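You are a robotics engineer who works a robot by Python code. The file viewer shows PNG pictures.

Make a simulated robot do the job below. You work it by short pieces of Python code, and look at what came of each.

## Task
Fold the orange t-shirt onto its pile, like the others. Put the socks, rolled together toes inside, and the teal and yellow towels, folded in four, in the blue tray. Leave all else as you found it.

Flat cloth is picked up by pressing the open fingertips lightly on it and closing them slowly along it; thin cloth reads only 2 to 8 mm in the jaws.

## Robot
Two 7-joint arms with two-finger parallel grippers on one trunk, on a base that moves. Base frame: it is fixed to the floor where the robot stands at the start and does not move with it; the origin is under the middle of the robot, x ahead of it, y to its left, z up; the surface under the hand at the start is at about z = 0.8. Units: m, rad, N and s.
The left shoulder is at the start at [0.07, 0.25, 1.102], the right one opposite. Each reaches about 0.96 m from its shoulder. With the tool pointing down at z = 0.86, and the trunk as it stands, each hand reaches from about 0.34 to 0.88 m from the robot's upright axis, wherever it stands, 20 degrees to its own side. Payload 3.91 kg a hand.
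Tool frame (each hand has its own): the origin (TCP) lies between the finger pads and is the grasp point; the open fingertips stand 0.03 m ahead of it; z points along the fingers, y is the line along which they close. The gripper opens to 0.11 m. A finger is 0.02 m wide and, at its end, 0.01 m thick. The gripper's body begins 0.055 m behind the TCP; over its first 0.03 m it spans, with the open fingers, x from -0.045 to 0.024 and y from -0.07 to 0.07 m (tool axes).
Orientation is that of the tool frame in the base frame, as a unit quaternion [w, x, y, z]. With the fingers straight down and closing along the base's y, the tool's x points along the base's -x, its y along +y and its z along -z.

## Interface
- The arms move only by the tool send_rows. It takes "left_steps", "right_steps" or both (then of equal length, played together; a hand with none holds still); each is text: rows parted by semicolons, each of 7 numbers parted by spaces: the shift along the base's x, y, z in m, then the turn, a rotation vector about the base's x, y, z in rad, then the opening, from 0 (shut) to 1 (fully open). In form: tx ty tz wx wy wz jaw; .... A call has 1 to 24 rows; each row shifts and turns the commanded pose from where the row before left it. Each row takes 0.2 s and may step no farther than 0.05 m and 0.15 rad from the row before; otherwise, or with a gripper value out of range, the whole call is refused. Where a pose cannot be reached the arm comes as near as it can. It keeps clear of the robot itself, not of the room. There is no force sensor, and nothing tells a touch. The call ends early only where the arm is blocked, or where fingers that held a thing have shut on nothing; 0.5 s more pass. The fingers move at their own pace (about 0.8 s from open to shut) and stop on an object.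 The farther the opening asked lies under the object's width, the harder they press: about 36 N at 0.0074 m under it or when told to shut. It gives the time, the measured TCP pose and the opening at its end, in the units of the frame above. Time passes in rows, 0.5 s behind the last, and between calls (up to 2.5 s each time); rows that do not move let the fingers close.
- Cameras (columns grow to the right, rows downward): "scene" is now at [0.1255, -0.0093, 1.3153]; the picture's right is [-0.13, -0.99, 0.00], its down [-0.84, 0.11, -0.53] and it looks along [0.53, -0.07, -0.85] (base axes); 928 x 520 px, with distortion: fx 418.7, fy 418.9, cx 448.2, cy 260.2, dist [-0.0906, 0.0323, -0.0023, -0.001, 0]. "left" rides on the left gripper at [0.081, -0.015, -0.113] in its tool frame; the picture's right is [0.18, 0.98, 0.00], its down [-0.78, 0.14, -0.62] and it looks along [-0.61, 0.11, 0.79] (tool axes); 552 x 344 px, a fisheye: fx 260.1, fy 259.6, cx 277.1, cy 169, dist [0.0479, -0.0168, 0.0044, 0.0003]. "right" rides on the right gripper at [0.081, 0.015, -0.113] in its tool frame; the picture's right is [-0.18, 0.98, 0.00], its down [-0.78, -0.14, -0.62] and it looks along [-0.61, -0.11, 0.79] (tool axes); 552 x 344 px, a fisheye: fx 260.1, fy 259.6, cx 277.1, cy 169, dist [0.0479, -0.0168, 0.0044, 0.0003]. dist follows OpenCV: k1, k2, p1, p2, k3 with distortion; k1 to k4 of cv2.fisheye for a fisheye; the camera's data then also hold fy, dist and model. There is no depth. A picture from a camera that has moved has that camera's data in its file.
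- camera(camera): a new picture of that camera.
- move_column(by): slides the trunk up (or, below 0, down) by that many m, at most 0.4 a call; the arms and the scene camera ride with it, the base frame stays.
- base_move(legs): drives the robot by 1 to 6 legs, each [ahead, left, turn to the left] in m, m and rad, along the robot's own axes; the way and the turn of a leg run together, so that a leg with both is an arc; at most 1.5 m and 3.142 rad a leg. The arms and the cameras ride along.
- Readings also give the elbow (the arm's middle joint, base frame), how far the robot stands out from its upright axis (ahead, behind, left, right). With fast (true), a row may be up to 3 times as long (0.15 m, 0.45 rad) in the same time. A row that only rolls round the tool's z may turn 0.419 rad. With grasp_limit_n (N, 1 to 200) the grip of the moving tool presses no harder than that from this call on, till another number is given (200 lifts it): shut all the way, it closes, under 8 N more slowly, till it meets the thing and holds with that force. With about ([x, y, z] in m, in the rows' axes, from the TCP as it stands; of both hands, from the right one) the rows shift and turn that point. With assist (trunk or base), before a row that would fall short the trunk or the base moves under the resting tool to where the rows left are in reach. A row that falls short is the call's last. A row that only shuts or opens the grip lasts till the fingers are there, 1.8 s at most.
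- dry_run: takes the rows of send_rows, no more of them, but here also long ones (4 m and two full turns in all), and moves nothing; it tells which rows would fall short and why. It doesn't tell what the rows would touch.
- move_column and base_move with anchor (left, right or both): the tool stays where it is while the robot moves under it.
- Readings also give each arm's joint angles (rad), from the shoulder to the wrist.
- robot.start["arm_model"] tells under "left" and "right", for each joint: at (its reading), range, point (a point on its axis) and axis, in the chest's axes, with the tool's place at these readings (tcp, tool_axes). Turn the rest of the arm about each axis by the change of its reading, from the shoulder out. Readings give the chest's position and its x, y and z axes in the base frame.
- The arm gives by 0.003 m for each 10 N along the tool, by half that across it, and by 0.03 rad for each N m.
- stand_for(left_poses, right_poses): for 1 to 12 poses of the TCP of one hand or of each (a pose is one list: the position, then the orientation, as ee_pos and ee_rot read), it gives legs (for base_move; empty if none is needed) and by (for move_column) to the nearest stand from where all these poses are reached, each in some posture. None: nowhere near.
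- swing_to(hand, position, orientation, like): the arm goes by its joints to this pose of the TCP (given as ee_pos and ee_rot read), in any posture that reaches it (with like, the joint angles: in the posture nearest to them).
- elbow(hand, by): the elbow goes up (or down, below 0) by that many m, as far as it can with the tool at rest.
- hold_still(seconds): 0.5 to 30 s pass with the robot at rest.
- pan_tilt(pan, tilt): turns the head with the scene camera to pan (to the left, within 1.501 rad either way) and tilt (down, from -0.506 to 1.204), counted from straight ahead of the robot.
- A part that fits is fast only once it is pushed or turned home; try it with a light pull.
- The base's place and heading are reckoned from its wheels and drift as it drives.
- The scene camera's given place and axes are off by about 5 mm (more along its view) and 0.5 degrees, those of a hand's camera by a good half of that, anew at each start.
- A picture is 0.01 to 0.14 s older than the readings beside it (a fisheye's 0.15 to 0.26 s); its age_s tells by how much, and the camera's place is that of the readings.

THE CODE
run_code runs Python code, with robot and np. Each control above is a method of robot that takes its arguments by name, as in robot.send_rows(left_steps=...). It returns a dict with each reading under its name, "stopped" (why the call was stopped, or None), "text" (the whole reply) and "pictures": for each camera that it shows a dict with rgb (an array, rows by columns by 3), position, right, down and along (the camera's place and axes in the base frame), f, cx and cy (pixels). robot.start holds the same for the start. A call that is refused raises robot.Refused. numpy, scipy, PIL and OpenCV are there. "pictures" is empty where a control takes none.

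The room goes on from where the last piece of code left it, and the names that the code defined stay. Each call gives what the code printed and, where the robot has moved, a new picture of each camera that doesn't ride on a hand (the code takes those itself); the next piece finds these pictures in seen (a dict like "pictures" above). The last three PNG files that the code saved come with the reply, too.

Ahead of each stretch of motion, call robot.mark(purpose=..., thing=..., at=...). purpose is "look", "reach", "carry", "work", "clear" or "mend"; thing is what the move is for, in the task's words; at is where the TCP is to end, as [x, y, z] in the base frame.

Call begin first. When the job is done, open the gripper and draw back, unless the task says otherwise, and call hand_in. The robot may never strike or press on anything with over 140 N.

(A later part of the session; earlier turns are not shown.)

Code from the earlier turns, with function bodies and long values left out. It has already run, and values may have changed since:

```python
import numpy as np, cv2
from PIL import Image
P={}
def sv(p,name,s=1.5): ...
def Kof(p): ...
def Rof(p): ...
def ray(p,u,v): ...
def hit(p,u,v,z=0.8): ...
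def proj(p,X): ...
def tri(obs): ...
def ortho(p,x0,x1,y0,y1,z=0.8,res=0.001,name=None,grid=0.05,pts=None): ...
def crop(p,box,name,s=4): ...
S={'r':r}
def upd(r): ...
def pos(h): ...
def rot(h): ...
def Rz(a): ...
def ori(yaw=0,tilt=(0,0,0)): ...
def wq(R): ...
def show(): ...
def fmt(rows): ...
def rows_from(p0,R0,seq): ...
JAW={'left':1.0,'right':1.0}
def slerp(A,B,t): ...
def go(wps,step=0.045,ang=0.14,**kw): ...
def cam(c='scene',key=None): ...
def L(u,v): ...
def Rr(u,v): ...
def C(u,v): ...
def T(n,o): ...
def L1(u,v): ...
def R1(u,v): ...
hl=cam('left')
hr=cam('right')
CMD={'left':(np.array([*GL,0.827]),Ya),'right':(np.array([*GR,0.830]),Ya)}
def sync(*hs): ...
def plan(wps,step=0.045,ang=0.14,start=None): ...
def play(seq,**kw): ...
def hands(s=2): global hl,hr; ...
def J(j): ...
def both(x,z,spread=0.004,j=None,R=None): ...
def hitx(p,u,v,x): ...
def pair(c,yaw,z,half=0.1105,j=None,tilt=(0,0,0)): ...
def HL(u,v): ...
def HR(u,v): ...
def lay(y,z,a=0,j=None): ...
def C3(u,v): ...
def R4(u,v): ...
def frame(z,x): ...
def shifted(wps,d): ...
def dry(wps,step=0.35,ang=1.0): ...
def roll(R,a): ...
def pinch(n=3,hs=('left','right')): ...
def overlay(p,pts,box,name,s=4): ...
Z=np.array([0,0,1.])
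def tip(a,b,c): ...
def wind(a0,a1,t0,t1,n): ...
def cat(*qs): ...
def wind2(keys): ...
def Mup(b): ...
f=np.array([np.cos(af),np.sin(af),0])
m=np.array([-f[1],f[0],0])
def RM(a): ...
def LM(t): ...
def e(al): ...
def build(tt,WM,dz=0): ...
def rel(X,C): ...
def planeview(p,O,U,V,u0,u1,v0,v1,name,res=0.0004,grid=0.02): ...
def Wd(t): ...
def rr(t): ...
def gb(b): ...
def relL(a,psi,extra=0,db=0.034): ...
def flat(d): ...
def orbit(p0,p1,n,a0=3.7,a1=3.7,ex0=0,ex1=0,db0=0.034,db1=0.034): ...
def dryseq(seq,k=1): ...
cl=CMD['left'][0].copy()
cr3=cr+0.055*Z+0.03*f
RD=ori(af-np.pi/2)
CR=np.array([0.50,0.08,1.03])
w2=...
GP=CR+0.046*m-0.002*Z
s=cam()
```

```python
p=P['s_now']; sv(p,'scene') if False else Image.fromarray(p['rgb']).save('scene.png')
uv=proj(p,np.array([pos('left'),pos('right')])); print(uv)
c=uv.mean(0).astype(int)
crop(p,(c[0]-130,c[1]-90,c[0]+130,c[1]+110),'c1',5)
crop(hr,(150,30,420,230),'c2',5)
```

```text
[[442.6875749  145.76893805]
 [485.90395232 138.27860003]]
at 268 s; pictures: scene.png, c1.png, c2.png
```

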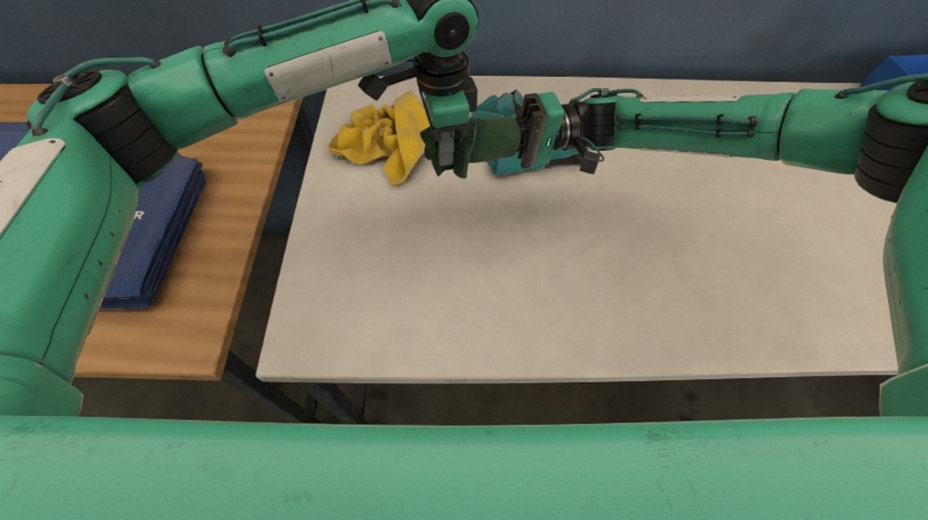

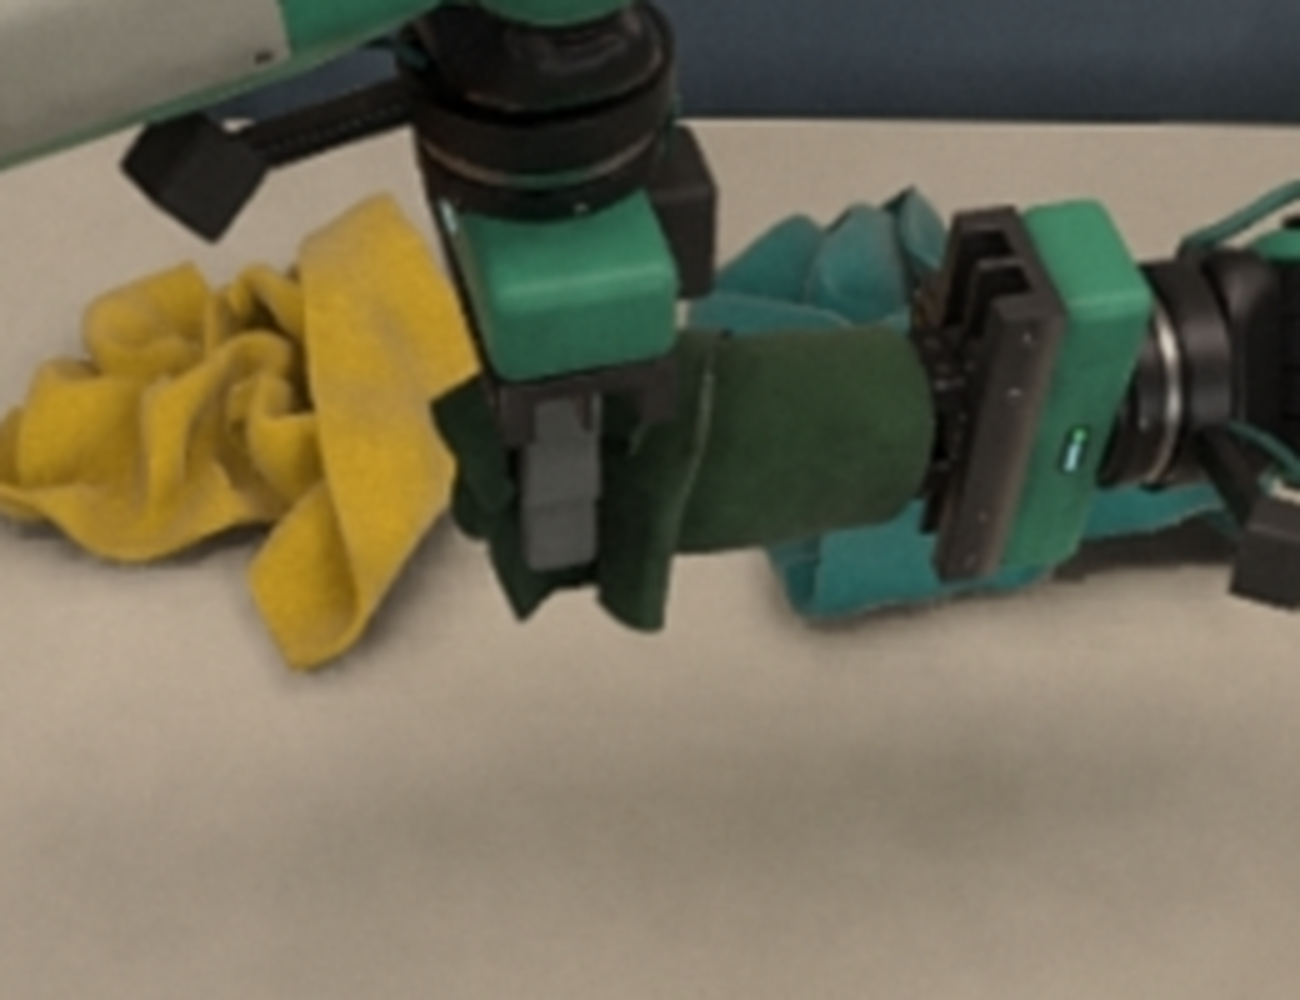

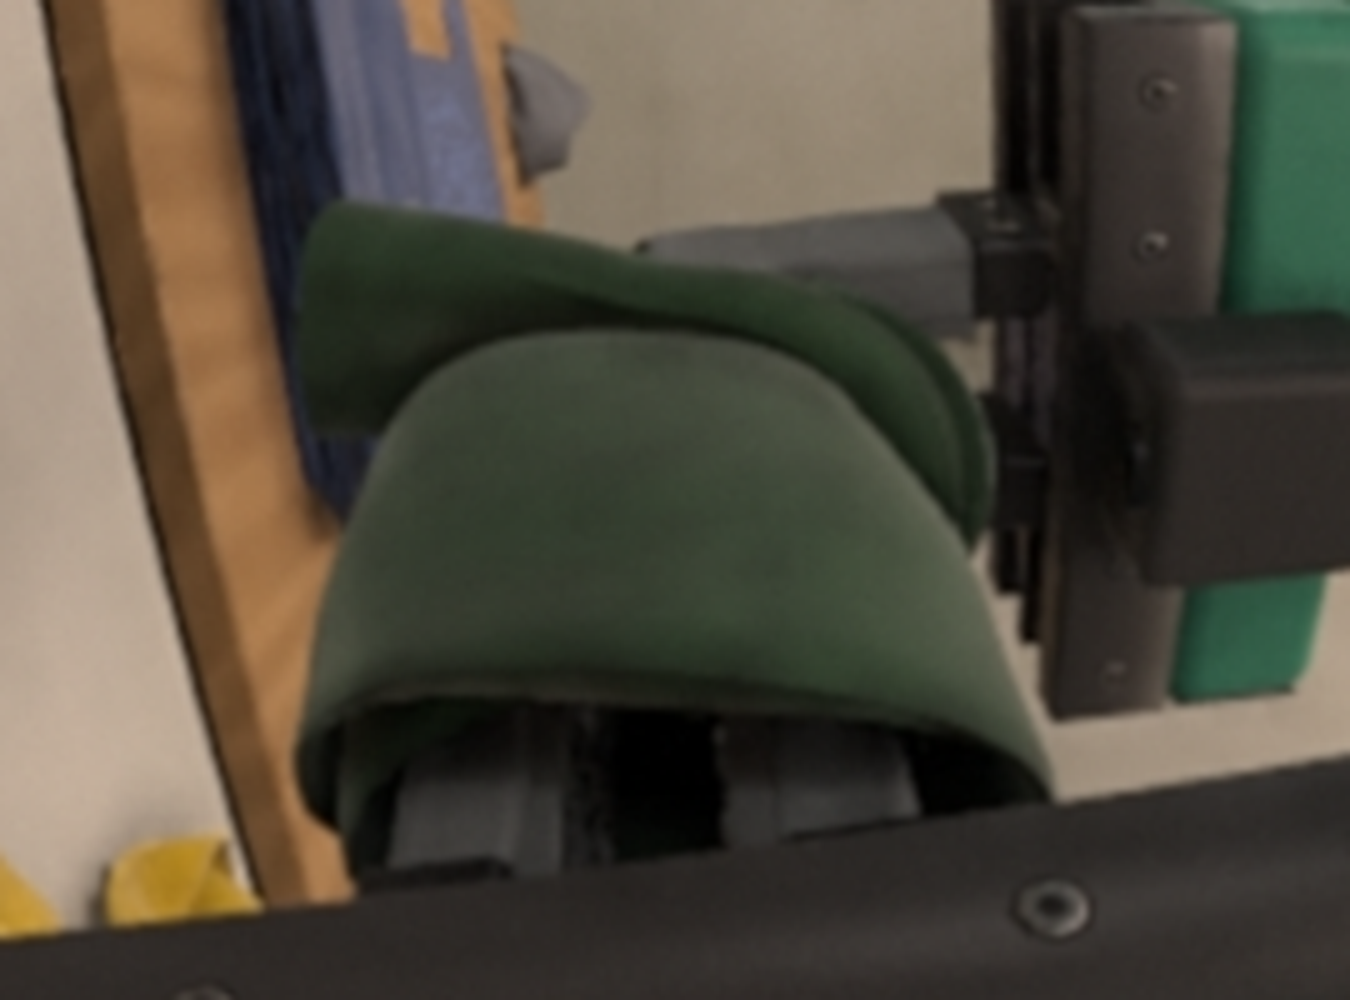

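```python
robot.mark(purpose='work',thing='socks',at=list(CR-0.028*m))
go([{'right':(CR-0.025*m,RM(3.75),0.085),'n':6}],ang=0.2)
print('err along m', (pos('right')-CMD['right'][0])@m, (pos('left')-CMD['left'][0])@m)
def look(tag):
    p=cam('scene',tag); hands()
    uv=proj(p,np.array([pos('left'),pos('right')])); c=uv.mean(0).astype(int)
    crop(p,(c[0]-130,c[1]-80,c[0]+130,c[1]+90),'c1',5)
look('k1')
```

```text
right rows 6 at [0.5064 0.0539 1.029 ] err [ 0.0009 -0.0017 -0.001 ] rot err 0.006 open 0.0091
err along m -0.0018675930152463644 0.0008117033523195029
at 270 s; pictures: scene, hands.png, c1.png
```

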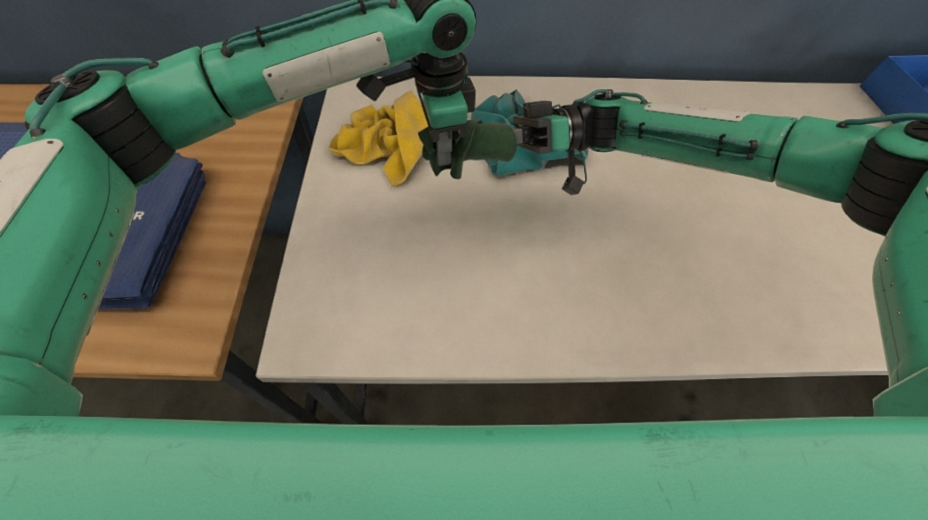

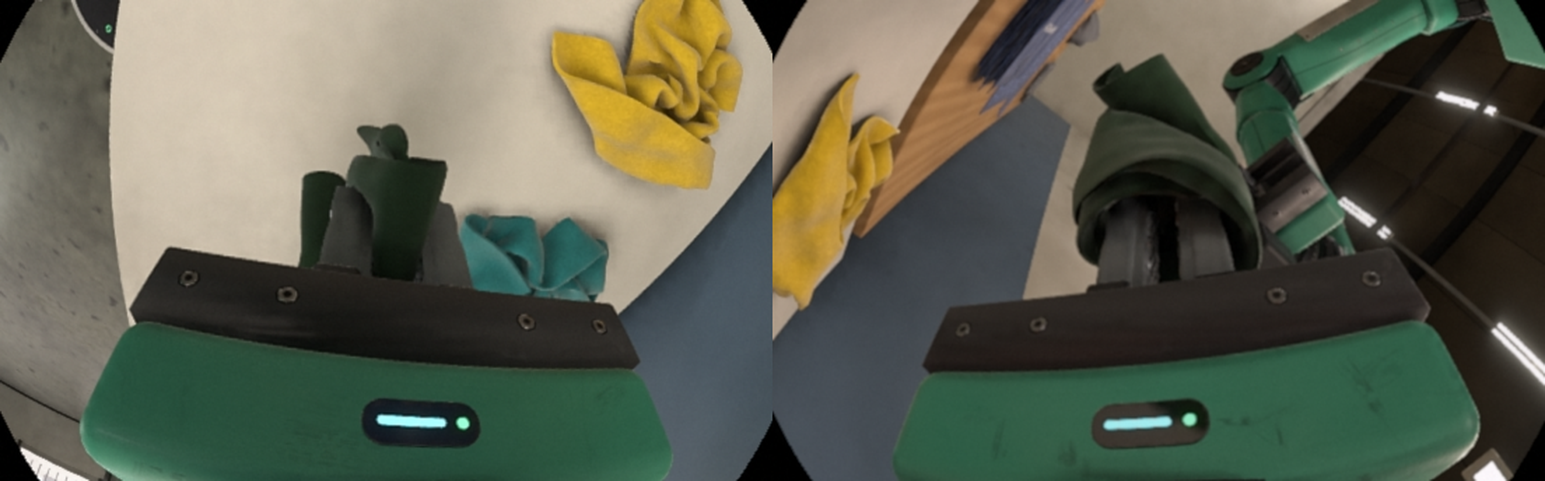

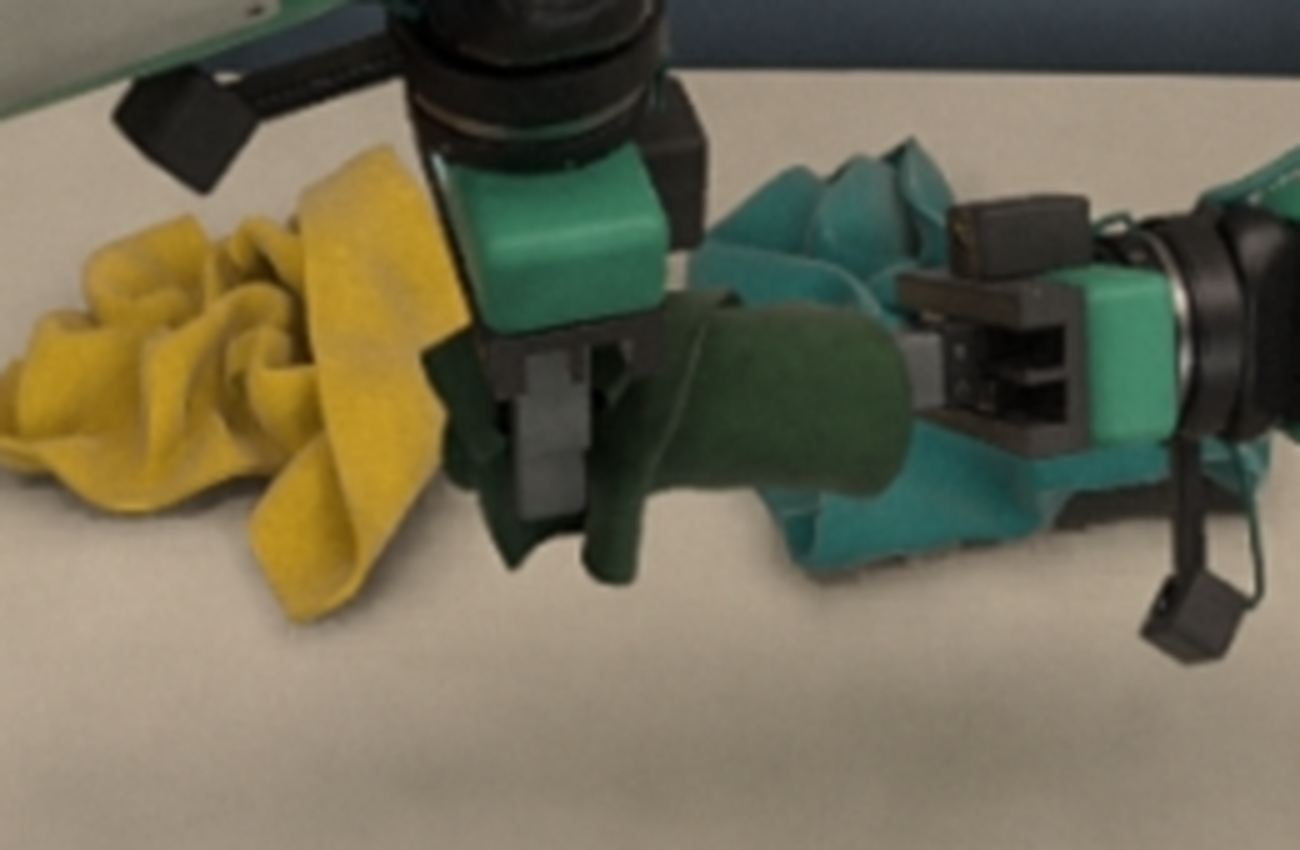

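```python
robot.mark(purpose='clear',thing='socks',at=list(CR-0.055*m))
go([{'right':(CR-0.055*m,RM(3.4),None),'n':7}],ang=0.2)
print('err along m', (pos('right')-CMD['right'][0])@m, (pos('left')-CMD['left'][0])@m)
look('k2')
```

```text
right rows 7 at [0.5131 0.0241 1.0287] err [ 0.0011 -0.0022 -0.0013] rot err 0.004 open 0.0091
err along m -0.002411475479940231 0.0009529390218687339
at 272 s; pictures: scene, hands.png, c1.png
```

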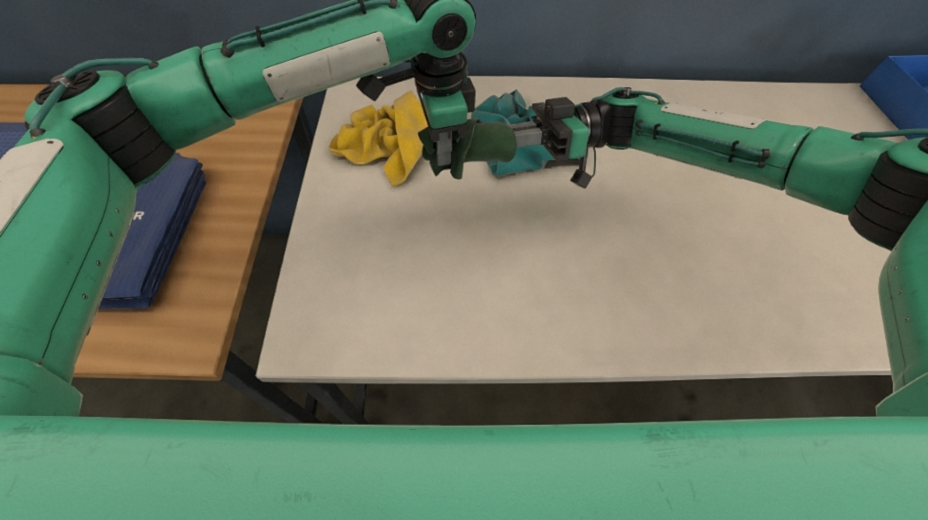

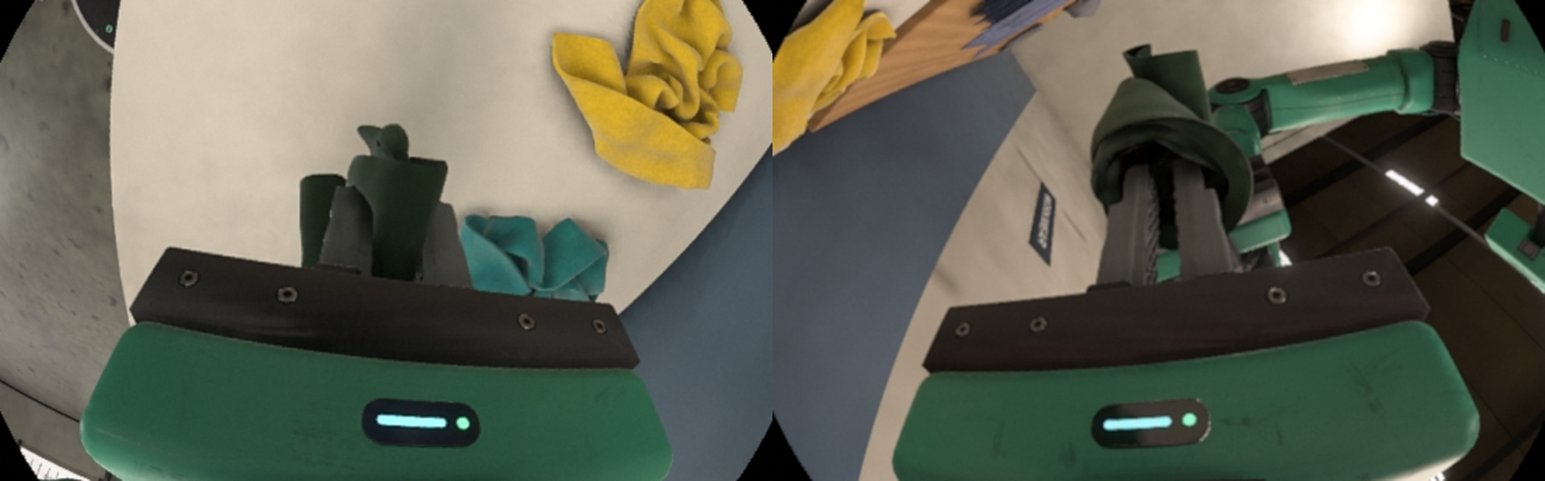

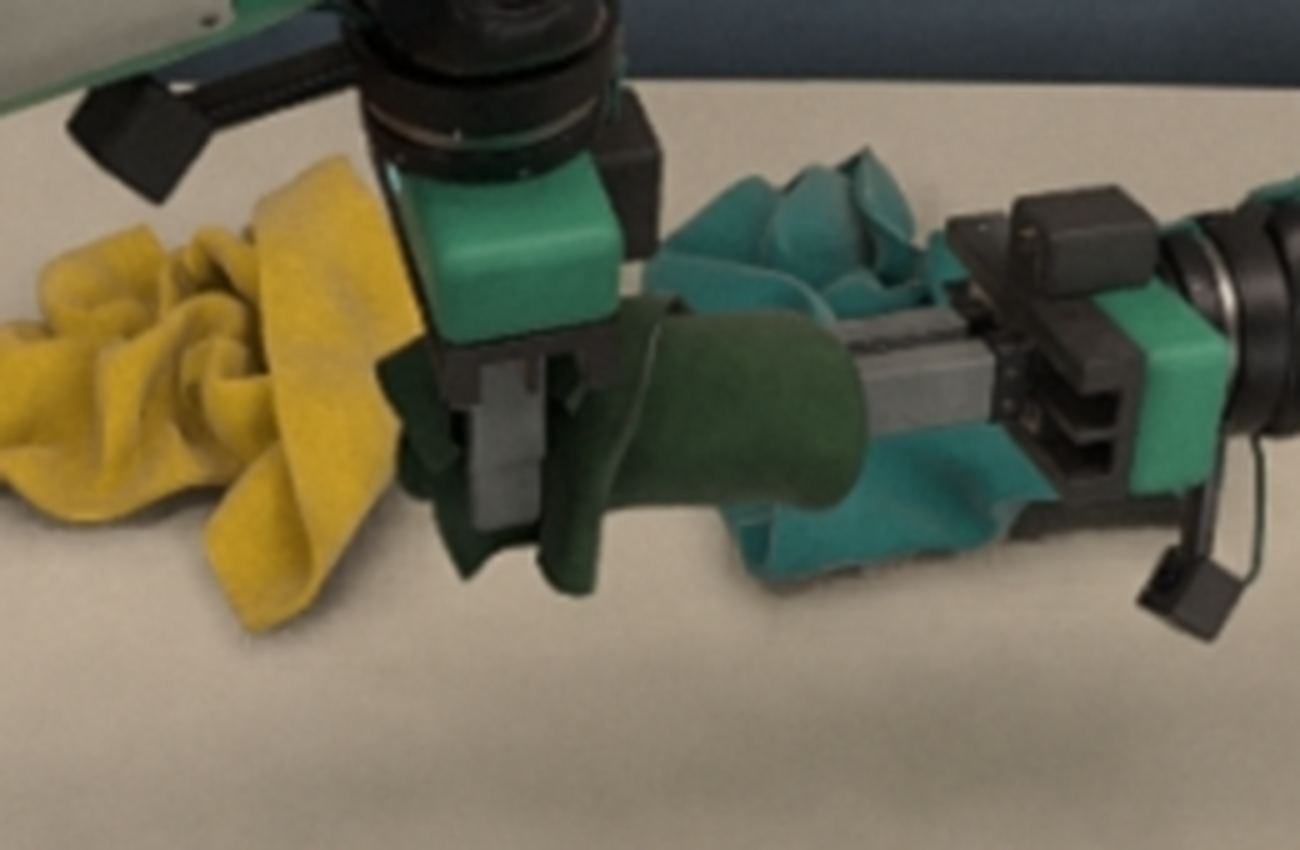

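```python
robot.mark(purpose='clear',thing='socks',at=list(CR-0.115*m))
go([{'right':(CR-0.085*m,RM(3.3),None),'n':4},{'right':(CR-0.115*m,RM(3.25),None),'n':2}],ang=0.2)
look('k3'); crop(hr,(180,20,400,200),'c2',5)
```

```text
right rows 6 at [ 0.5266 -0.0337  1.0289] err [ 0.0015 -0.0015 -0.0011] rot err 0.004 open 0.0091
at 274 s; pictures: scene, hands.png, c1.png, c2.png
```

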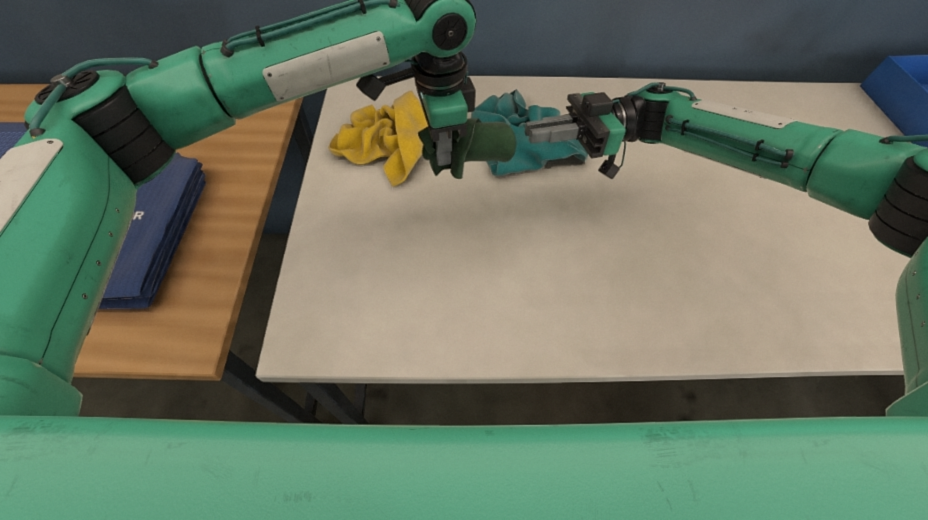

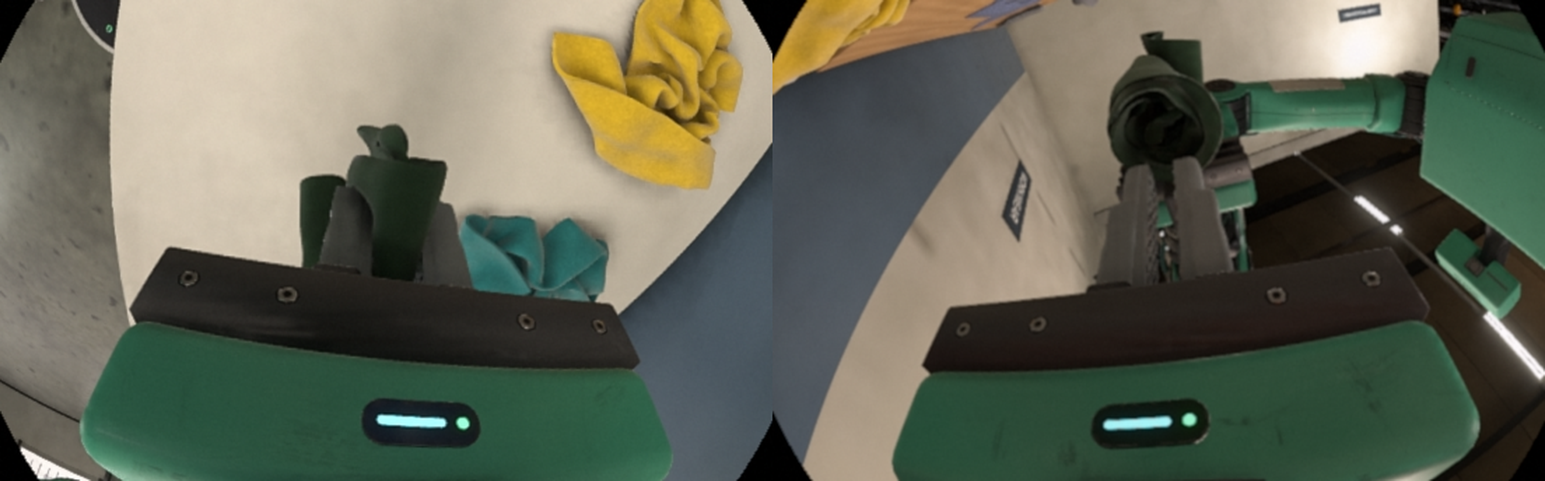

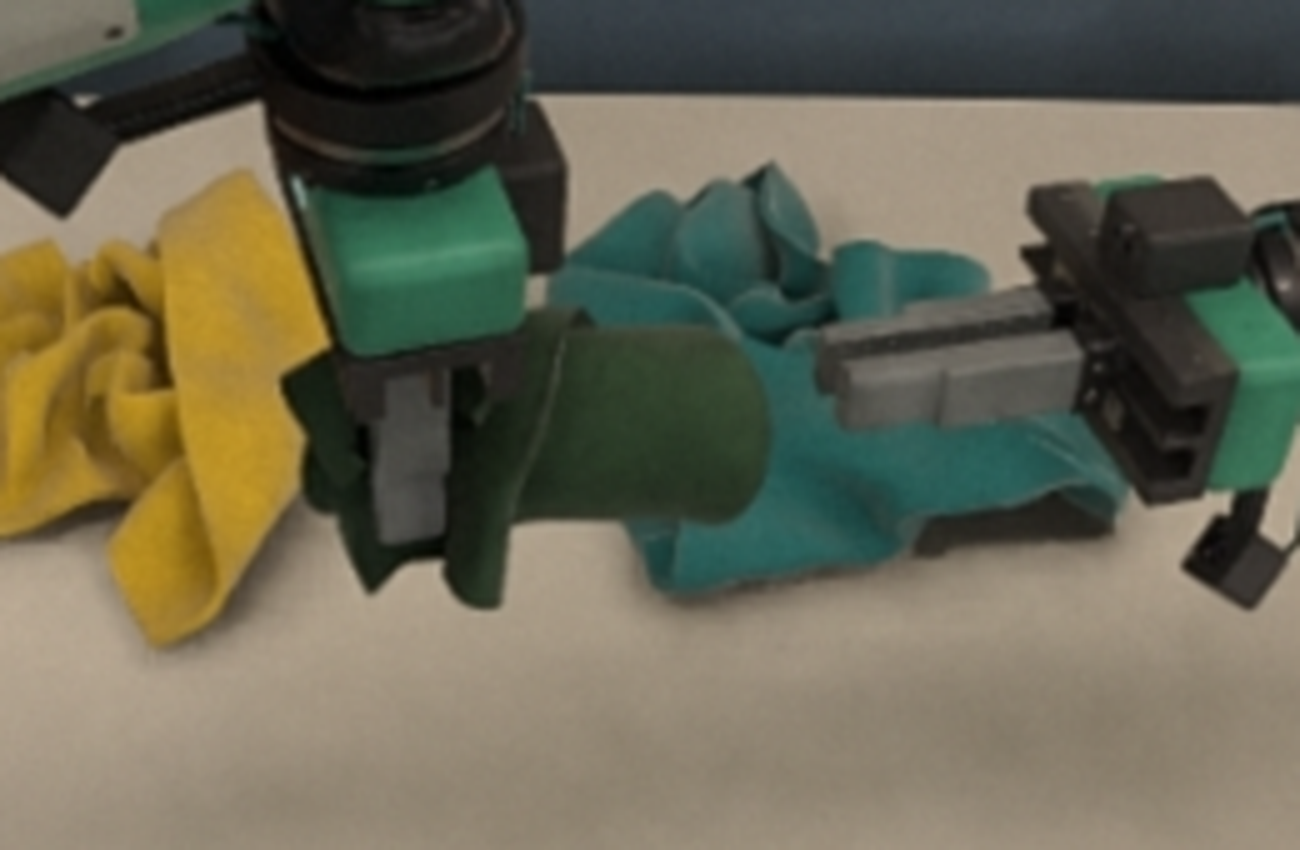

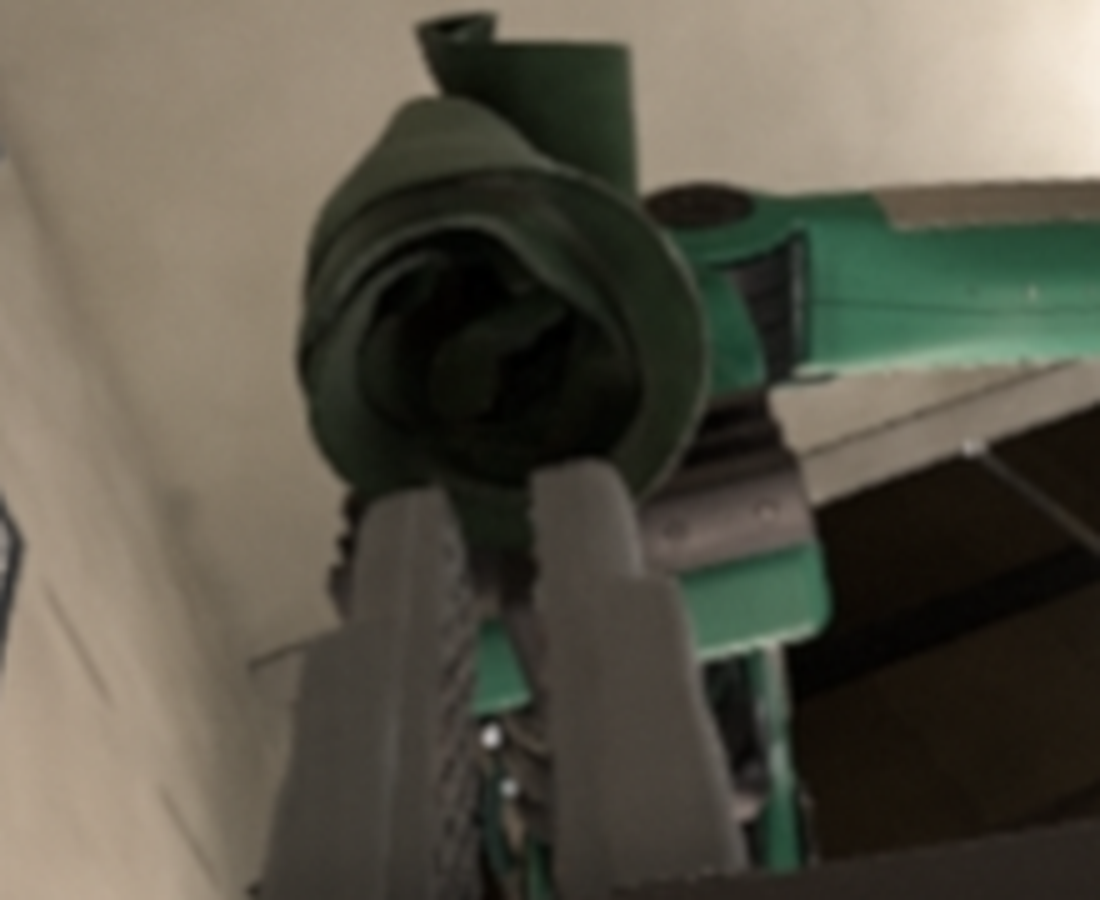

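```python
p=P['k3']
vd=CR-p['position']; vd-=m*(vd@m); vd/=np.linalg.norm(vd); V=np.cross(m,vd); V*=np.sign(V[2])
planeview(p,CR,-m,V,-0.12,0.12,-0.09,0.07,'pv')
im=np.clip((hl['rgb'].astype(float)/255)**0.55*255,0,255).astype(np.uint8)
Image.fromarray(im).crop((190,70,370,220)).resize((1080,900),Image.LANCZOS).save('c1.png')
im=np.clip((hr['rgb'].astype(float)/255)**0.5*255,0,255).astype(np.uint8)
Image.fromarray(im).crop((220,10,350,140)).resize((1040,1040),Image.LANCZOS).save('c2.png')
```

```text
at 274 s; pictures: pv.png, c1.png, c2.png
```

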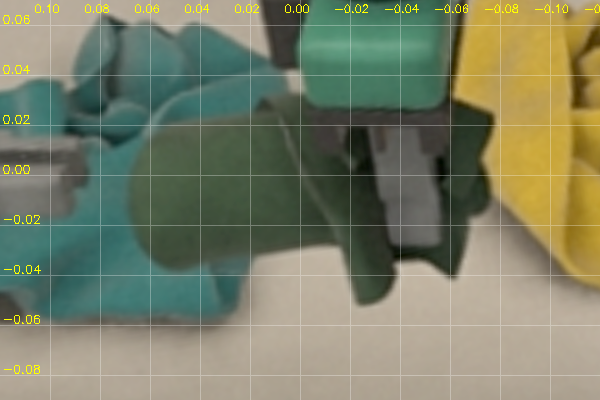

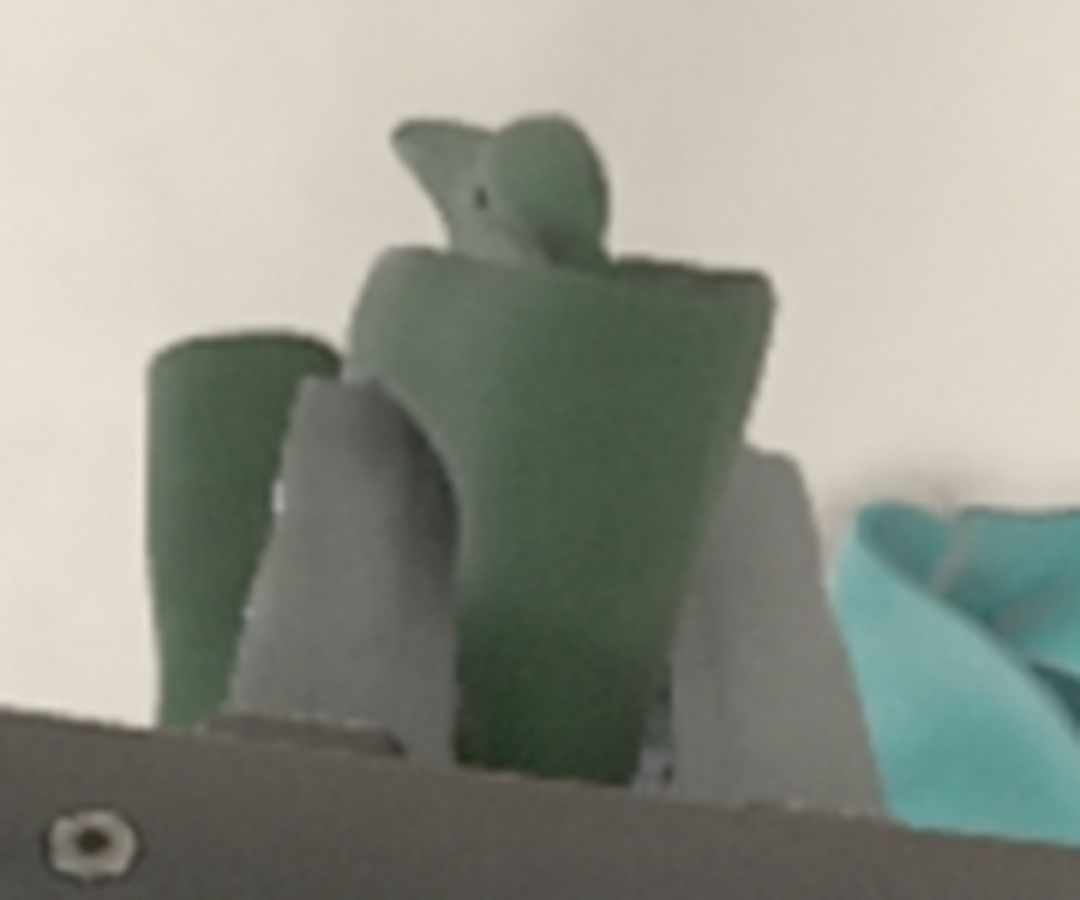

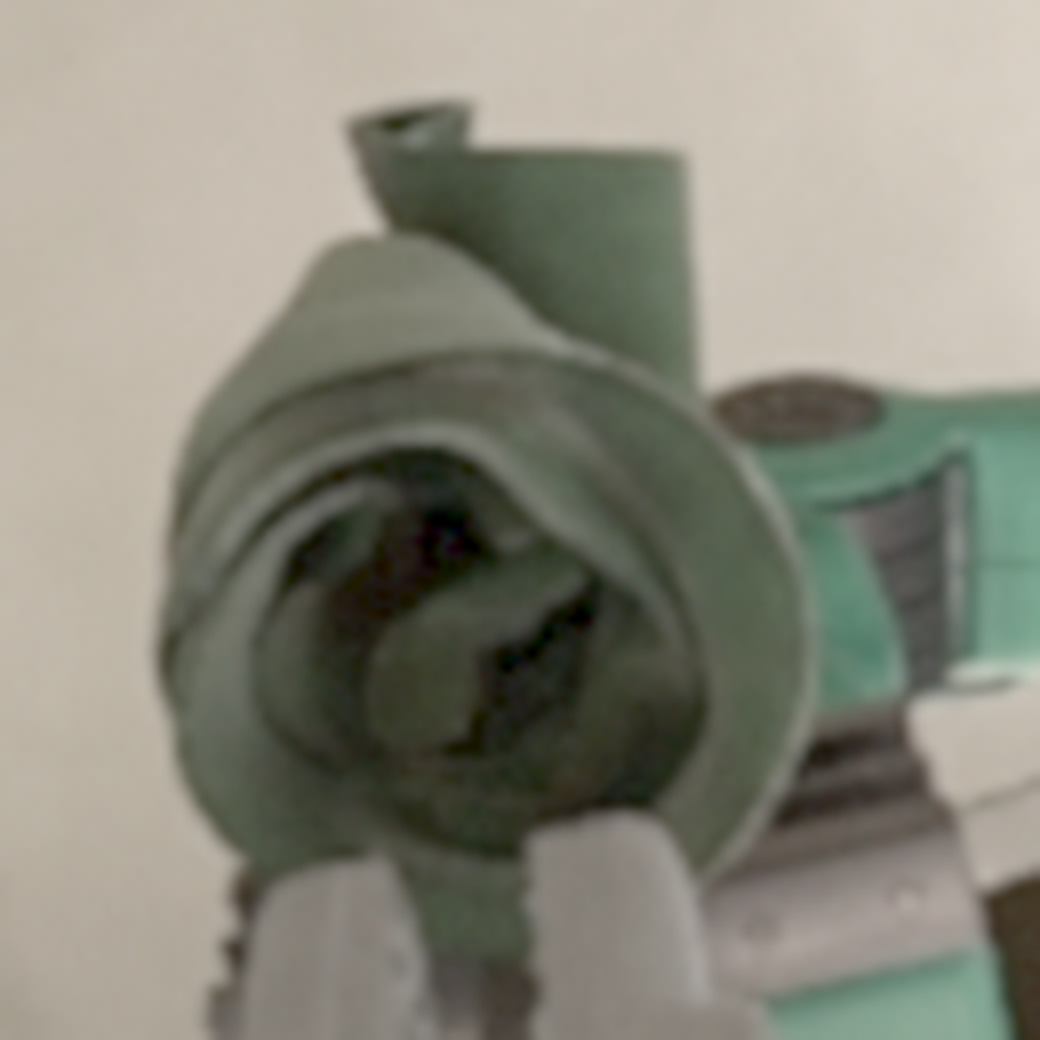

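```python
robot.mark(purpose='work',thing='socks',at=list(CR+0.02*m))
w=[{'right':(CR-0.105*m-0.003*Z,RM(3.1),0.82),'n':3},{'right':(CR-0.02*m-0.003*Z,RM(3.08),None),'n':4},{'right':(CR+0.018*m-0.003*Z,RM(3.08),None),'n':5}]
dry(w)
go(w); look('k4')
```

```text
12 rows: every row is in reach
right rows 12 at [0.4972 0.0959 1.0264] err [ 0.0011 -0.0017 -0.0006] rot err 0.003 open 0.0906
at 277 s; pictures: scene, hands.png, c1.png
```

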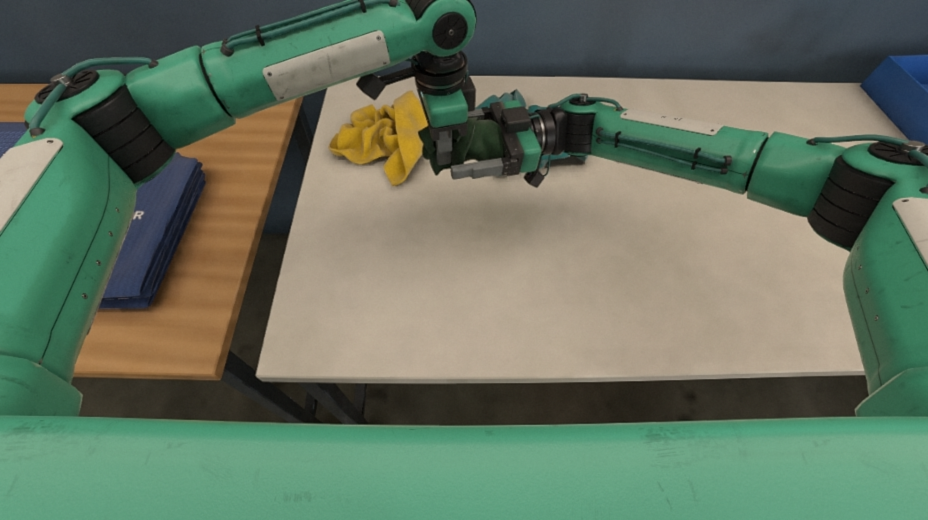

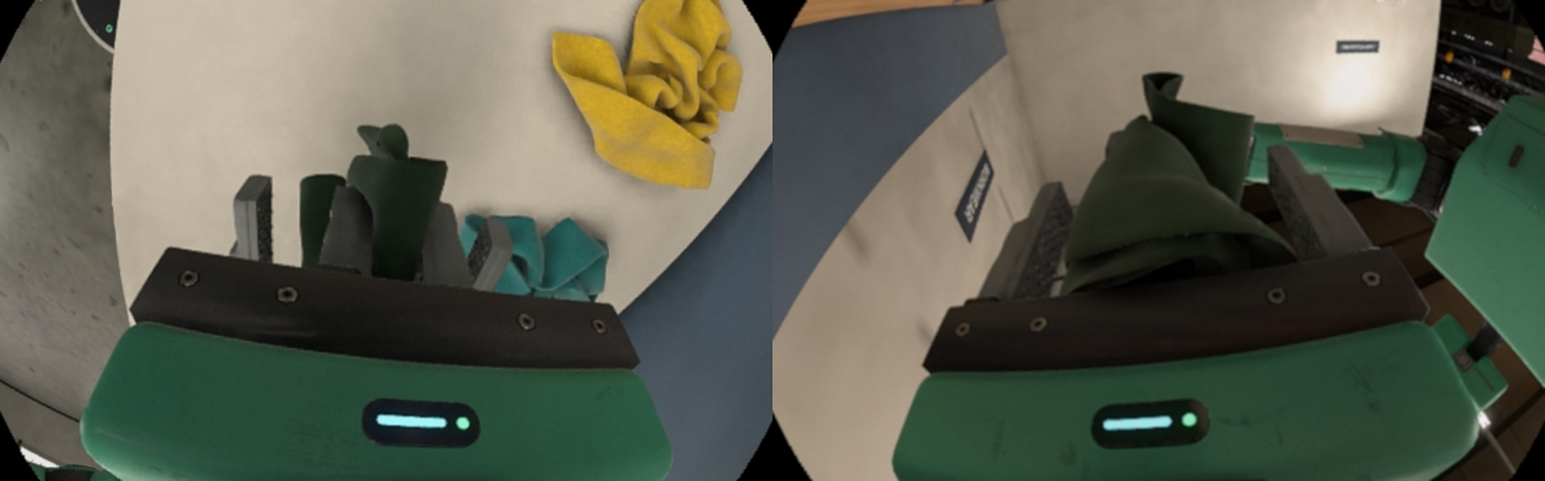

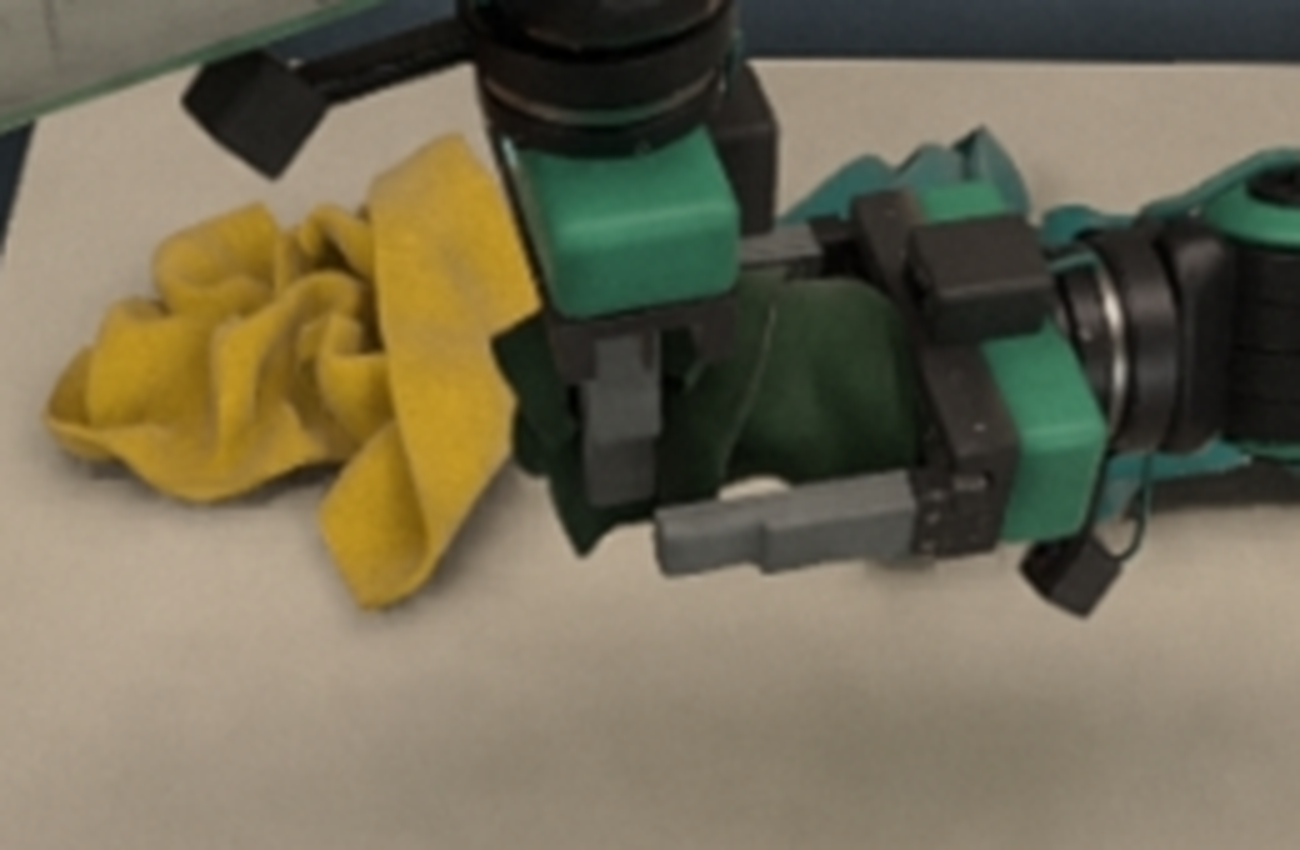

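```python
robot.mark(purpose='clear',thing='socks',at=list(CR-0.14*m))
go([{'right':(CR-0.14*m-0.003*Z,RM(3.08),None),'n':5}]); look('k5')
p=P['k5']; planeview(p,CR,m,V,-0.12,0.12,-0.09,0.07,'pv')
```

```text
right rows 5 at [ 0.5316 -0.0583  1.0262] err [ 0.001  -0.0017 -0.0008] rot err 0.004 open 0.0906
at 279 s; pictures: scene, hands.png, c1.png, pv.png
```

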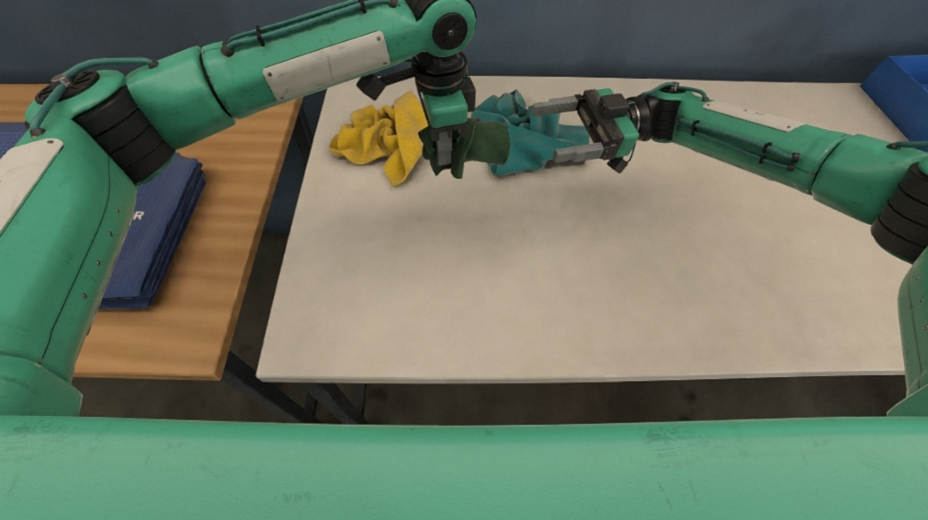

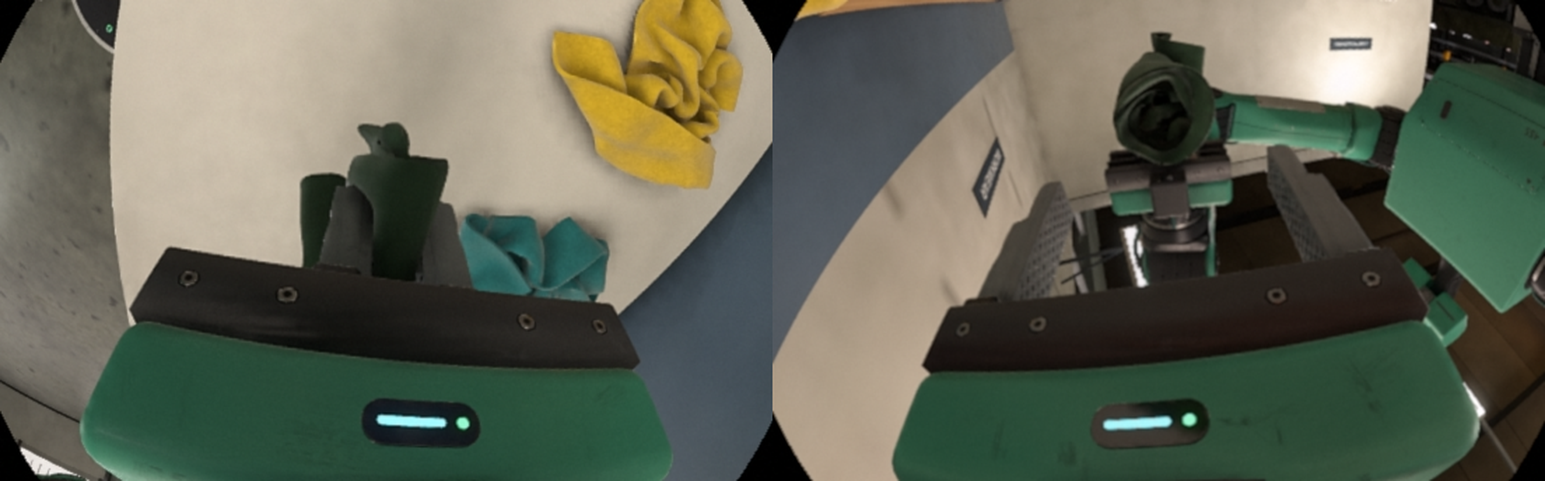

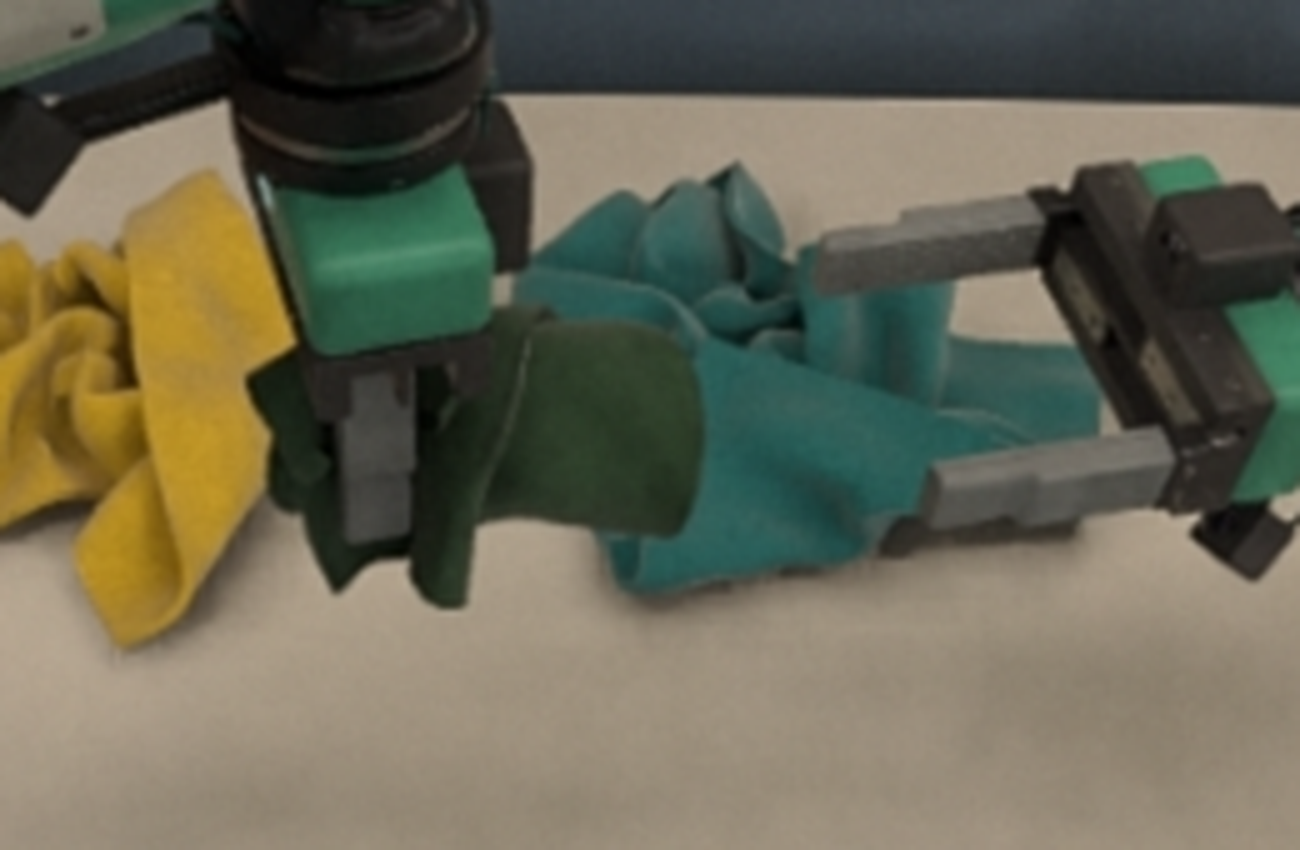

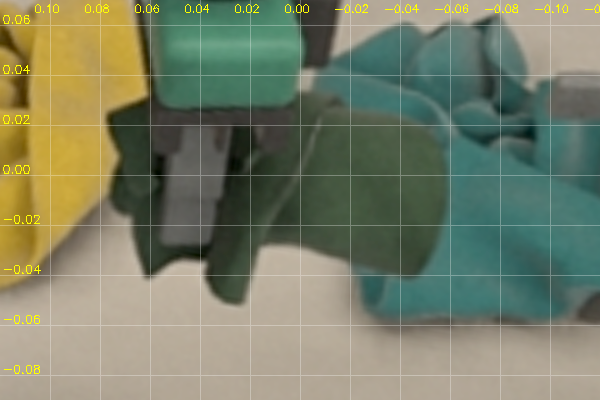

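```python
show()
print(S['r']['text'][:1500])
wR=[{'right':([0.46,-0.22,1.04],ori(0),0.5)}]
dry(wR)
```

```text
left [0.4912 0.1259 1.029 ] z [ 0.005 -0.004 -1.   ] y [0.976 0.216 0.004] open 0.0134 q [1.403, 0.302, -1.407, 1.543, 1.401, -1.67, -0.126] elb [0.3421, 0.468, 1.1861]
right [ 0.5316 -0.0583  1.0262] z [-0.22   0.976 -0.002] y [-0.973 -0.219 -0.065] open 0.0906 q [1.299, 0.73, -1.693, 1.187, 0.007, 1.33, 1.136] elb [0.252, -0.384, 1.1611]
base [-0.1127, 0.1202, -0.008] chest [-0.1077, 0.1203, 1.2467] t 278.9 stopped None
clock: 278.9
left_ee_pos: [0.4912, 0.1259, 1.029]
left_ee_rot: [0.003, 0.626, 0.78, 0.0]
left_opening: 0.0134
left_joint angles: [1.403, 0.302, -1.407, 1.543, 1.401, -1.67, -0.126]
left_elbow: [0.3421, 0.468, 1.1861]
right_ee_pos: [0.5316, -0.0583, 1.0262]
right_ee_rot: [-0.459, 0.567, -0.424, -0.537]
right_opening: 0.0906
right_joint angles: [1.299, 0.73, -1.693, 1.187, 0.007, 1.33, 1.136]
right_elbow: [0.252, -0.384, 1.1611]
right joints allow a turn about the tool's z of: [2.269, -4.538]
trunk travel left (down, up): [-0.682, 0.258]
robot x, y, heading: [-0.1127, 0.1202, -0.008]
stands out: [0.75, 0.29, 0.42, 0.58]
chest position: [-0.1077, 0.1203, 1.2467]
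chest axes: [[1.0, -0.0082, -0.0047], [0.0082, 1.0, 0.0007], [0.0047, -0.0008, 1.0]]
head pan, tilt: [-0.002, 1.0]
3 rows: right hand would fall short: row 3 (row 3: joint 3, 7 at its end (1 is at the shoulder); short by 0.056 m and 0.716 rad; another posture of the arm reaches the last pose; with assist the robot looks for a place from which the rows are in reach)
at 279 s; pictures: scene
```

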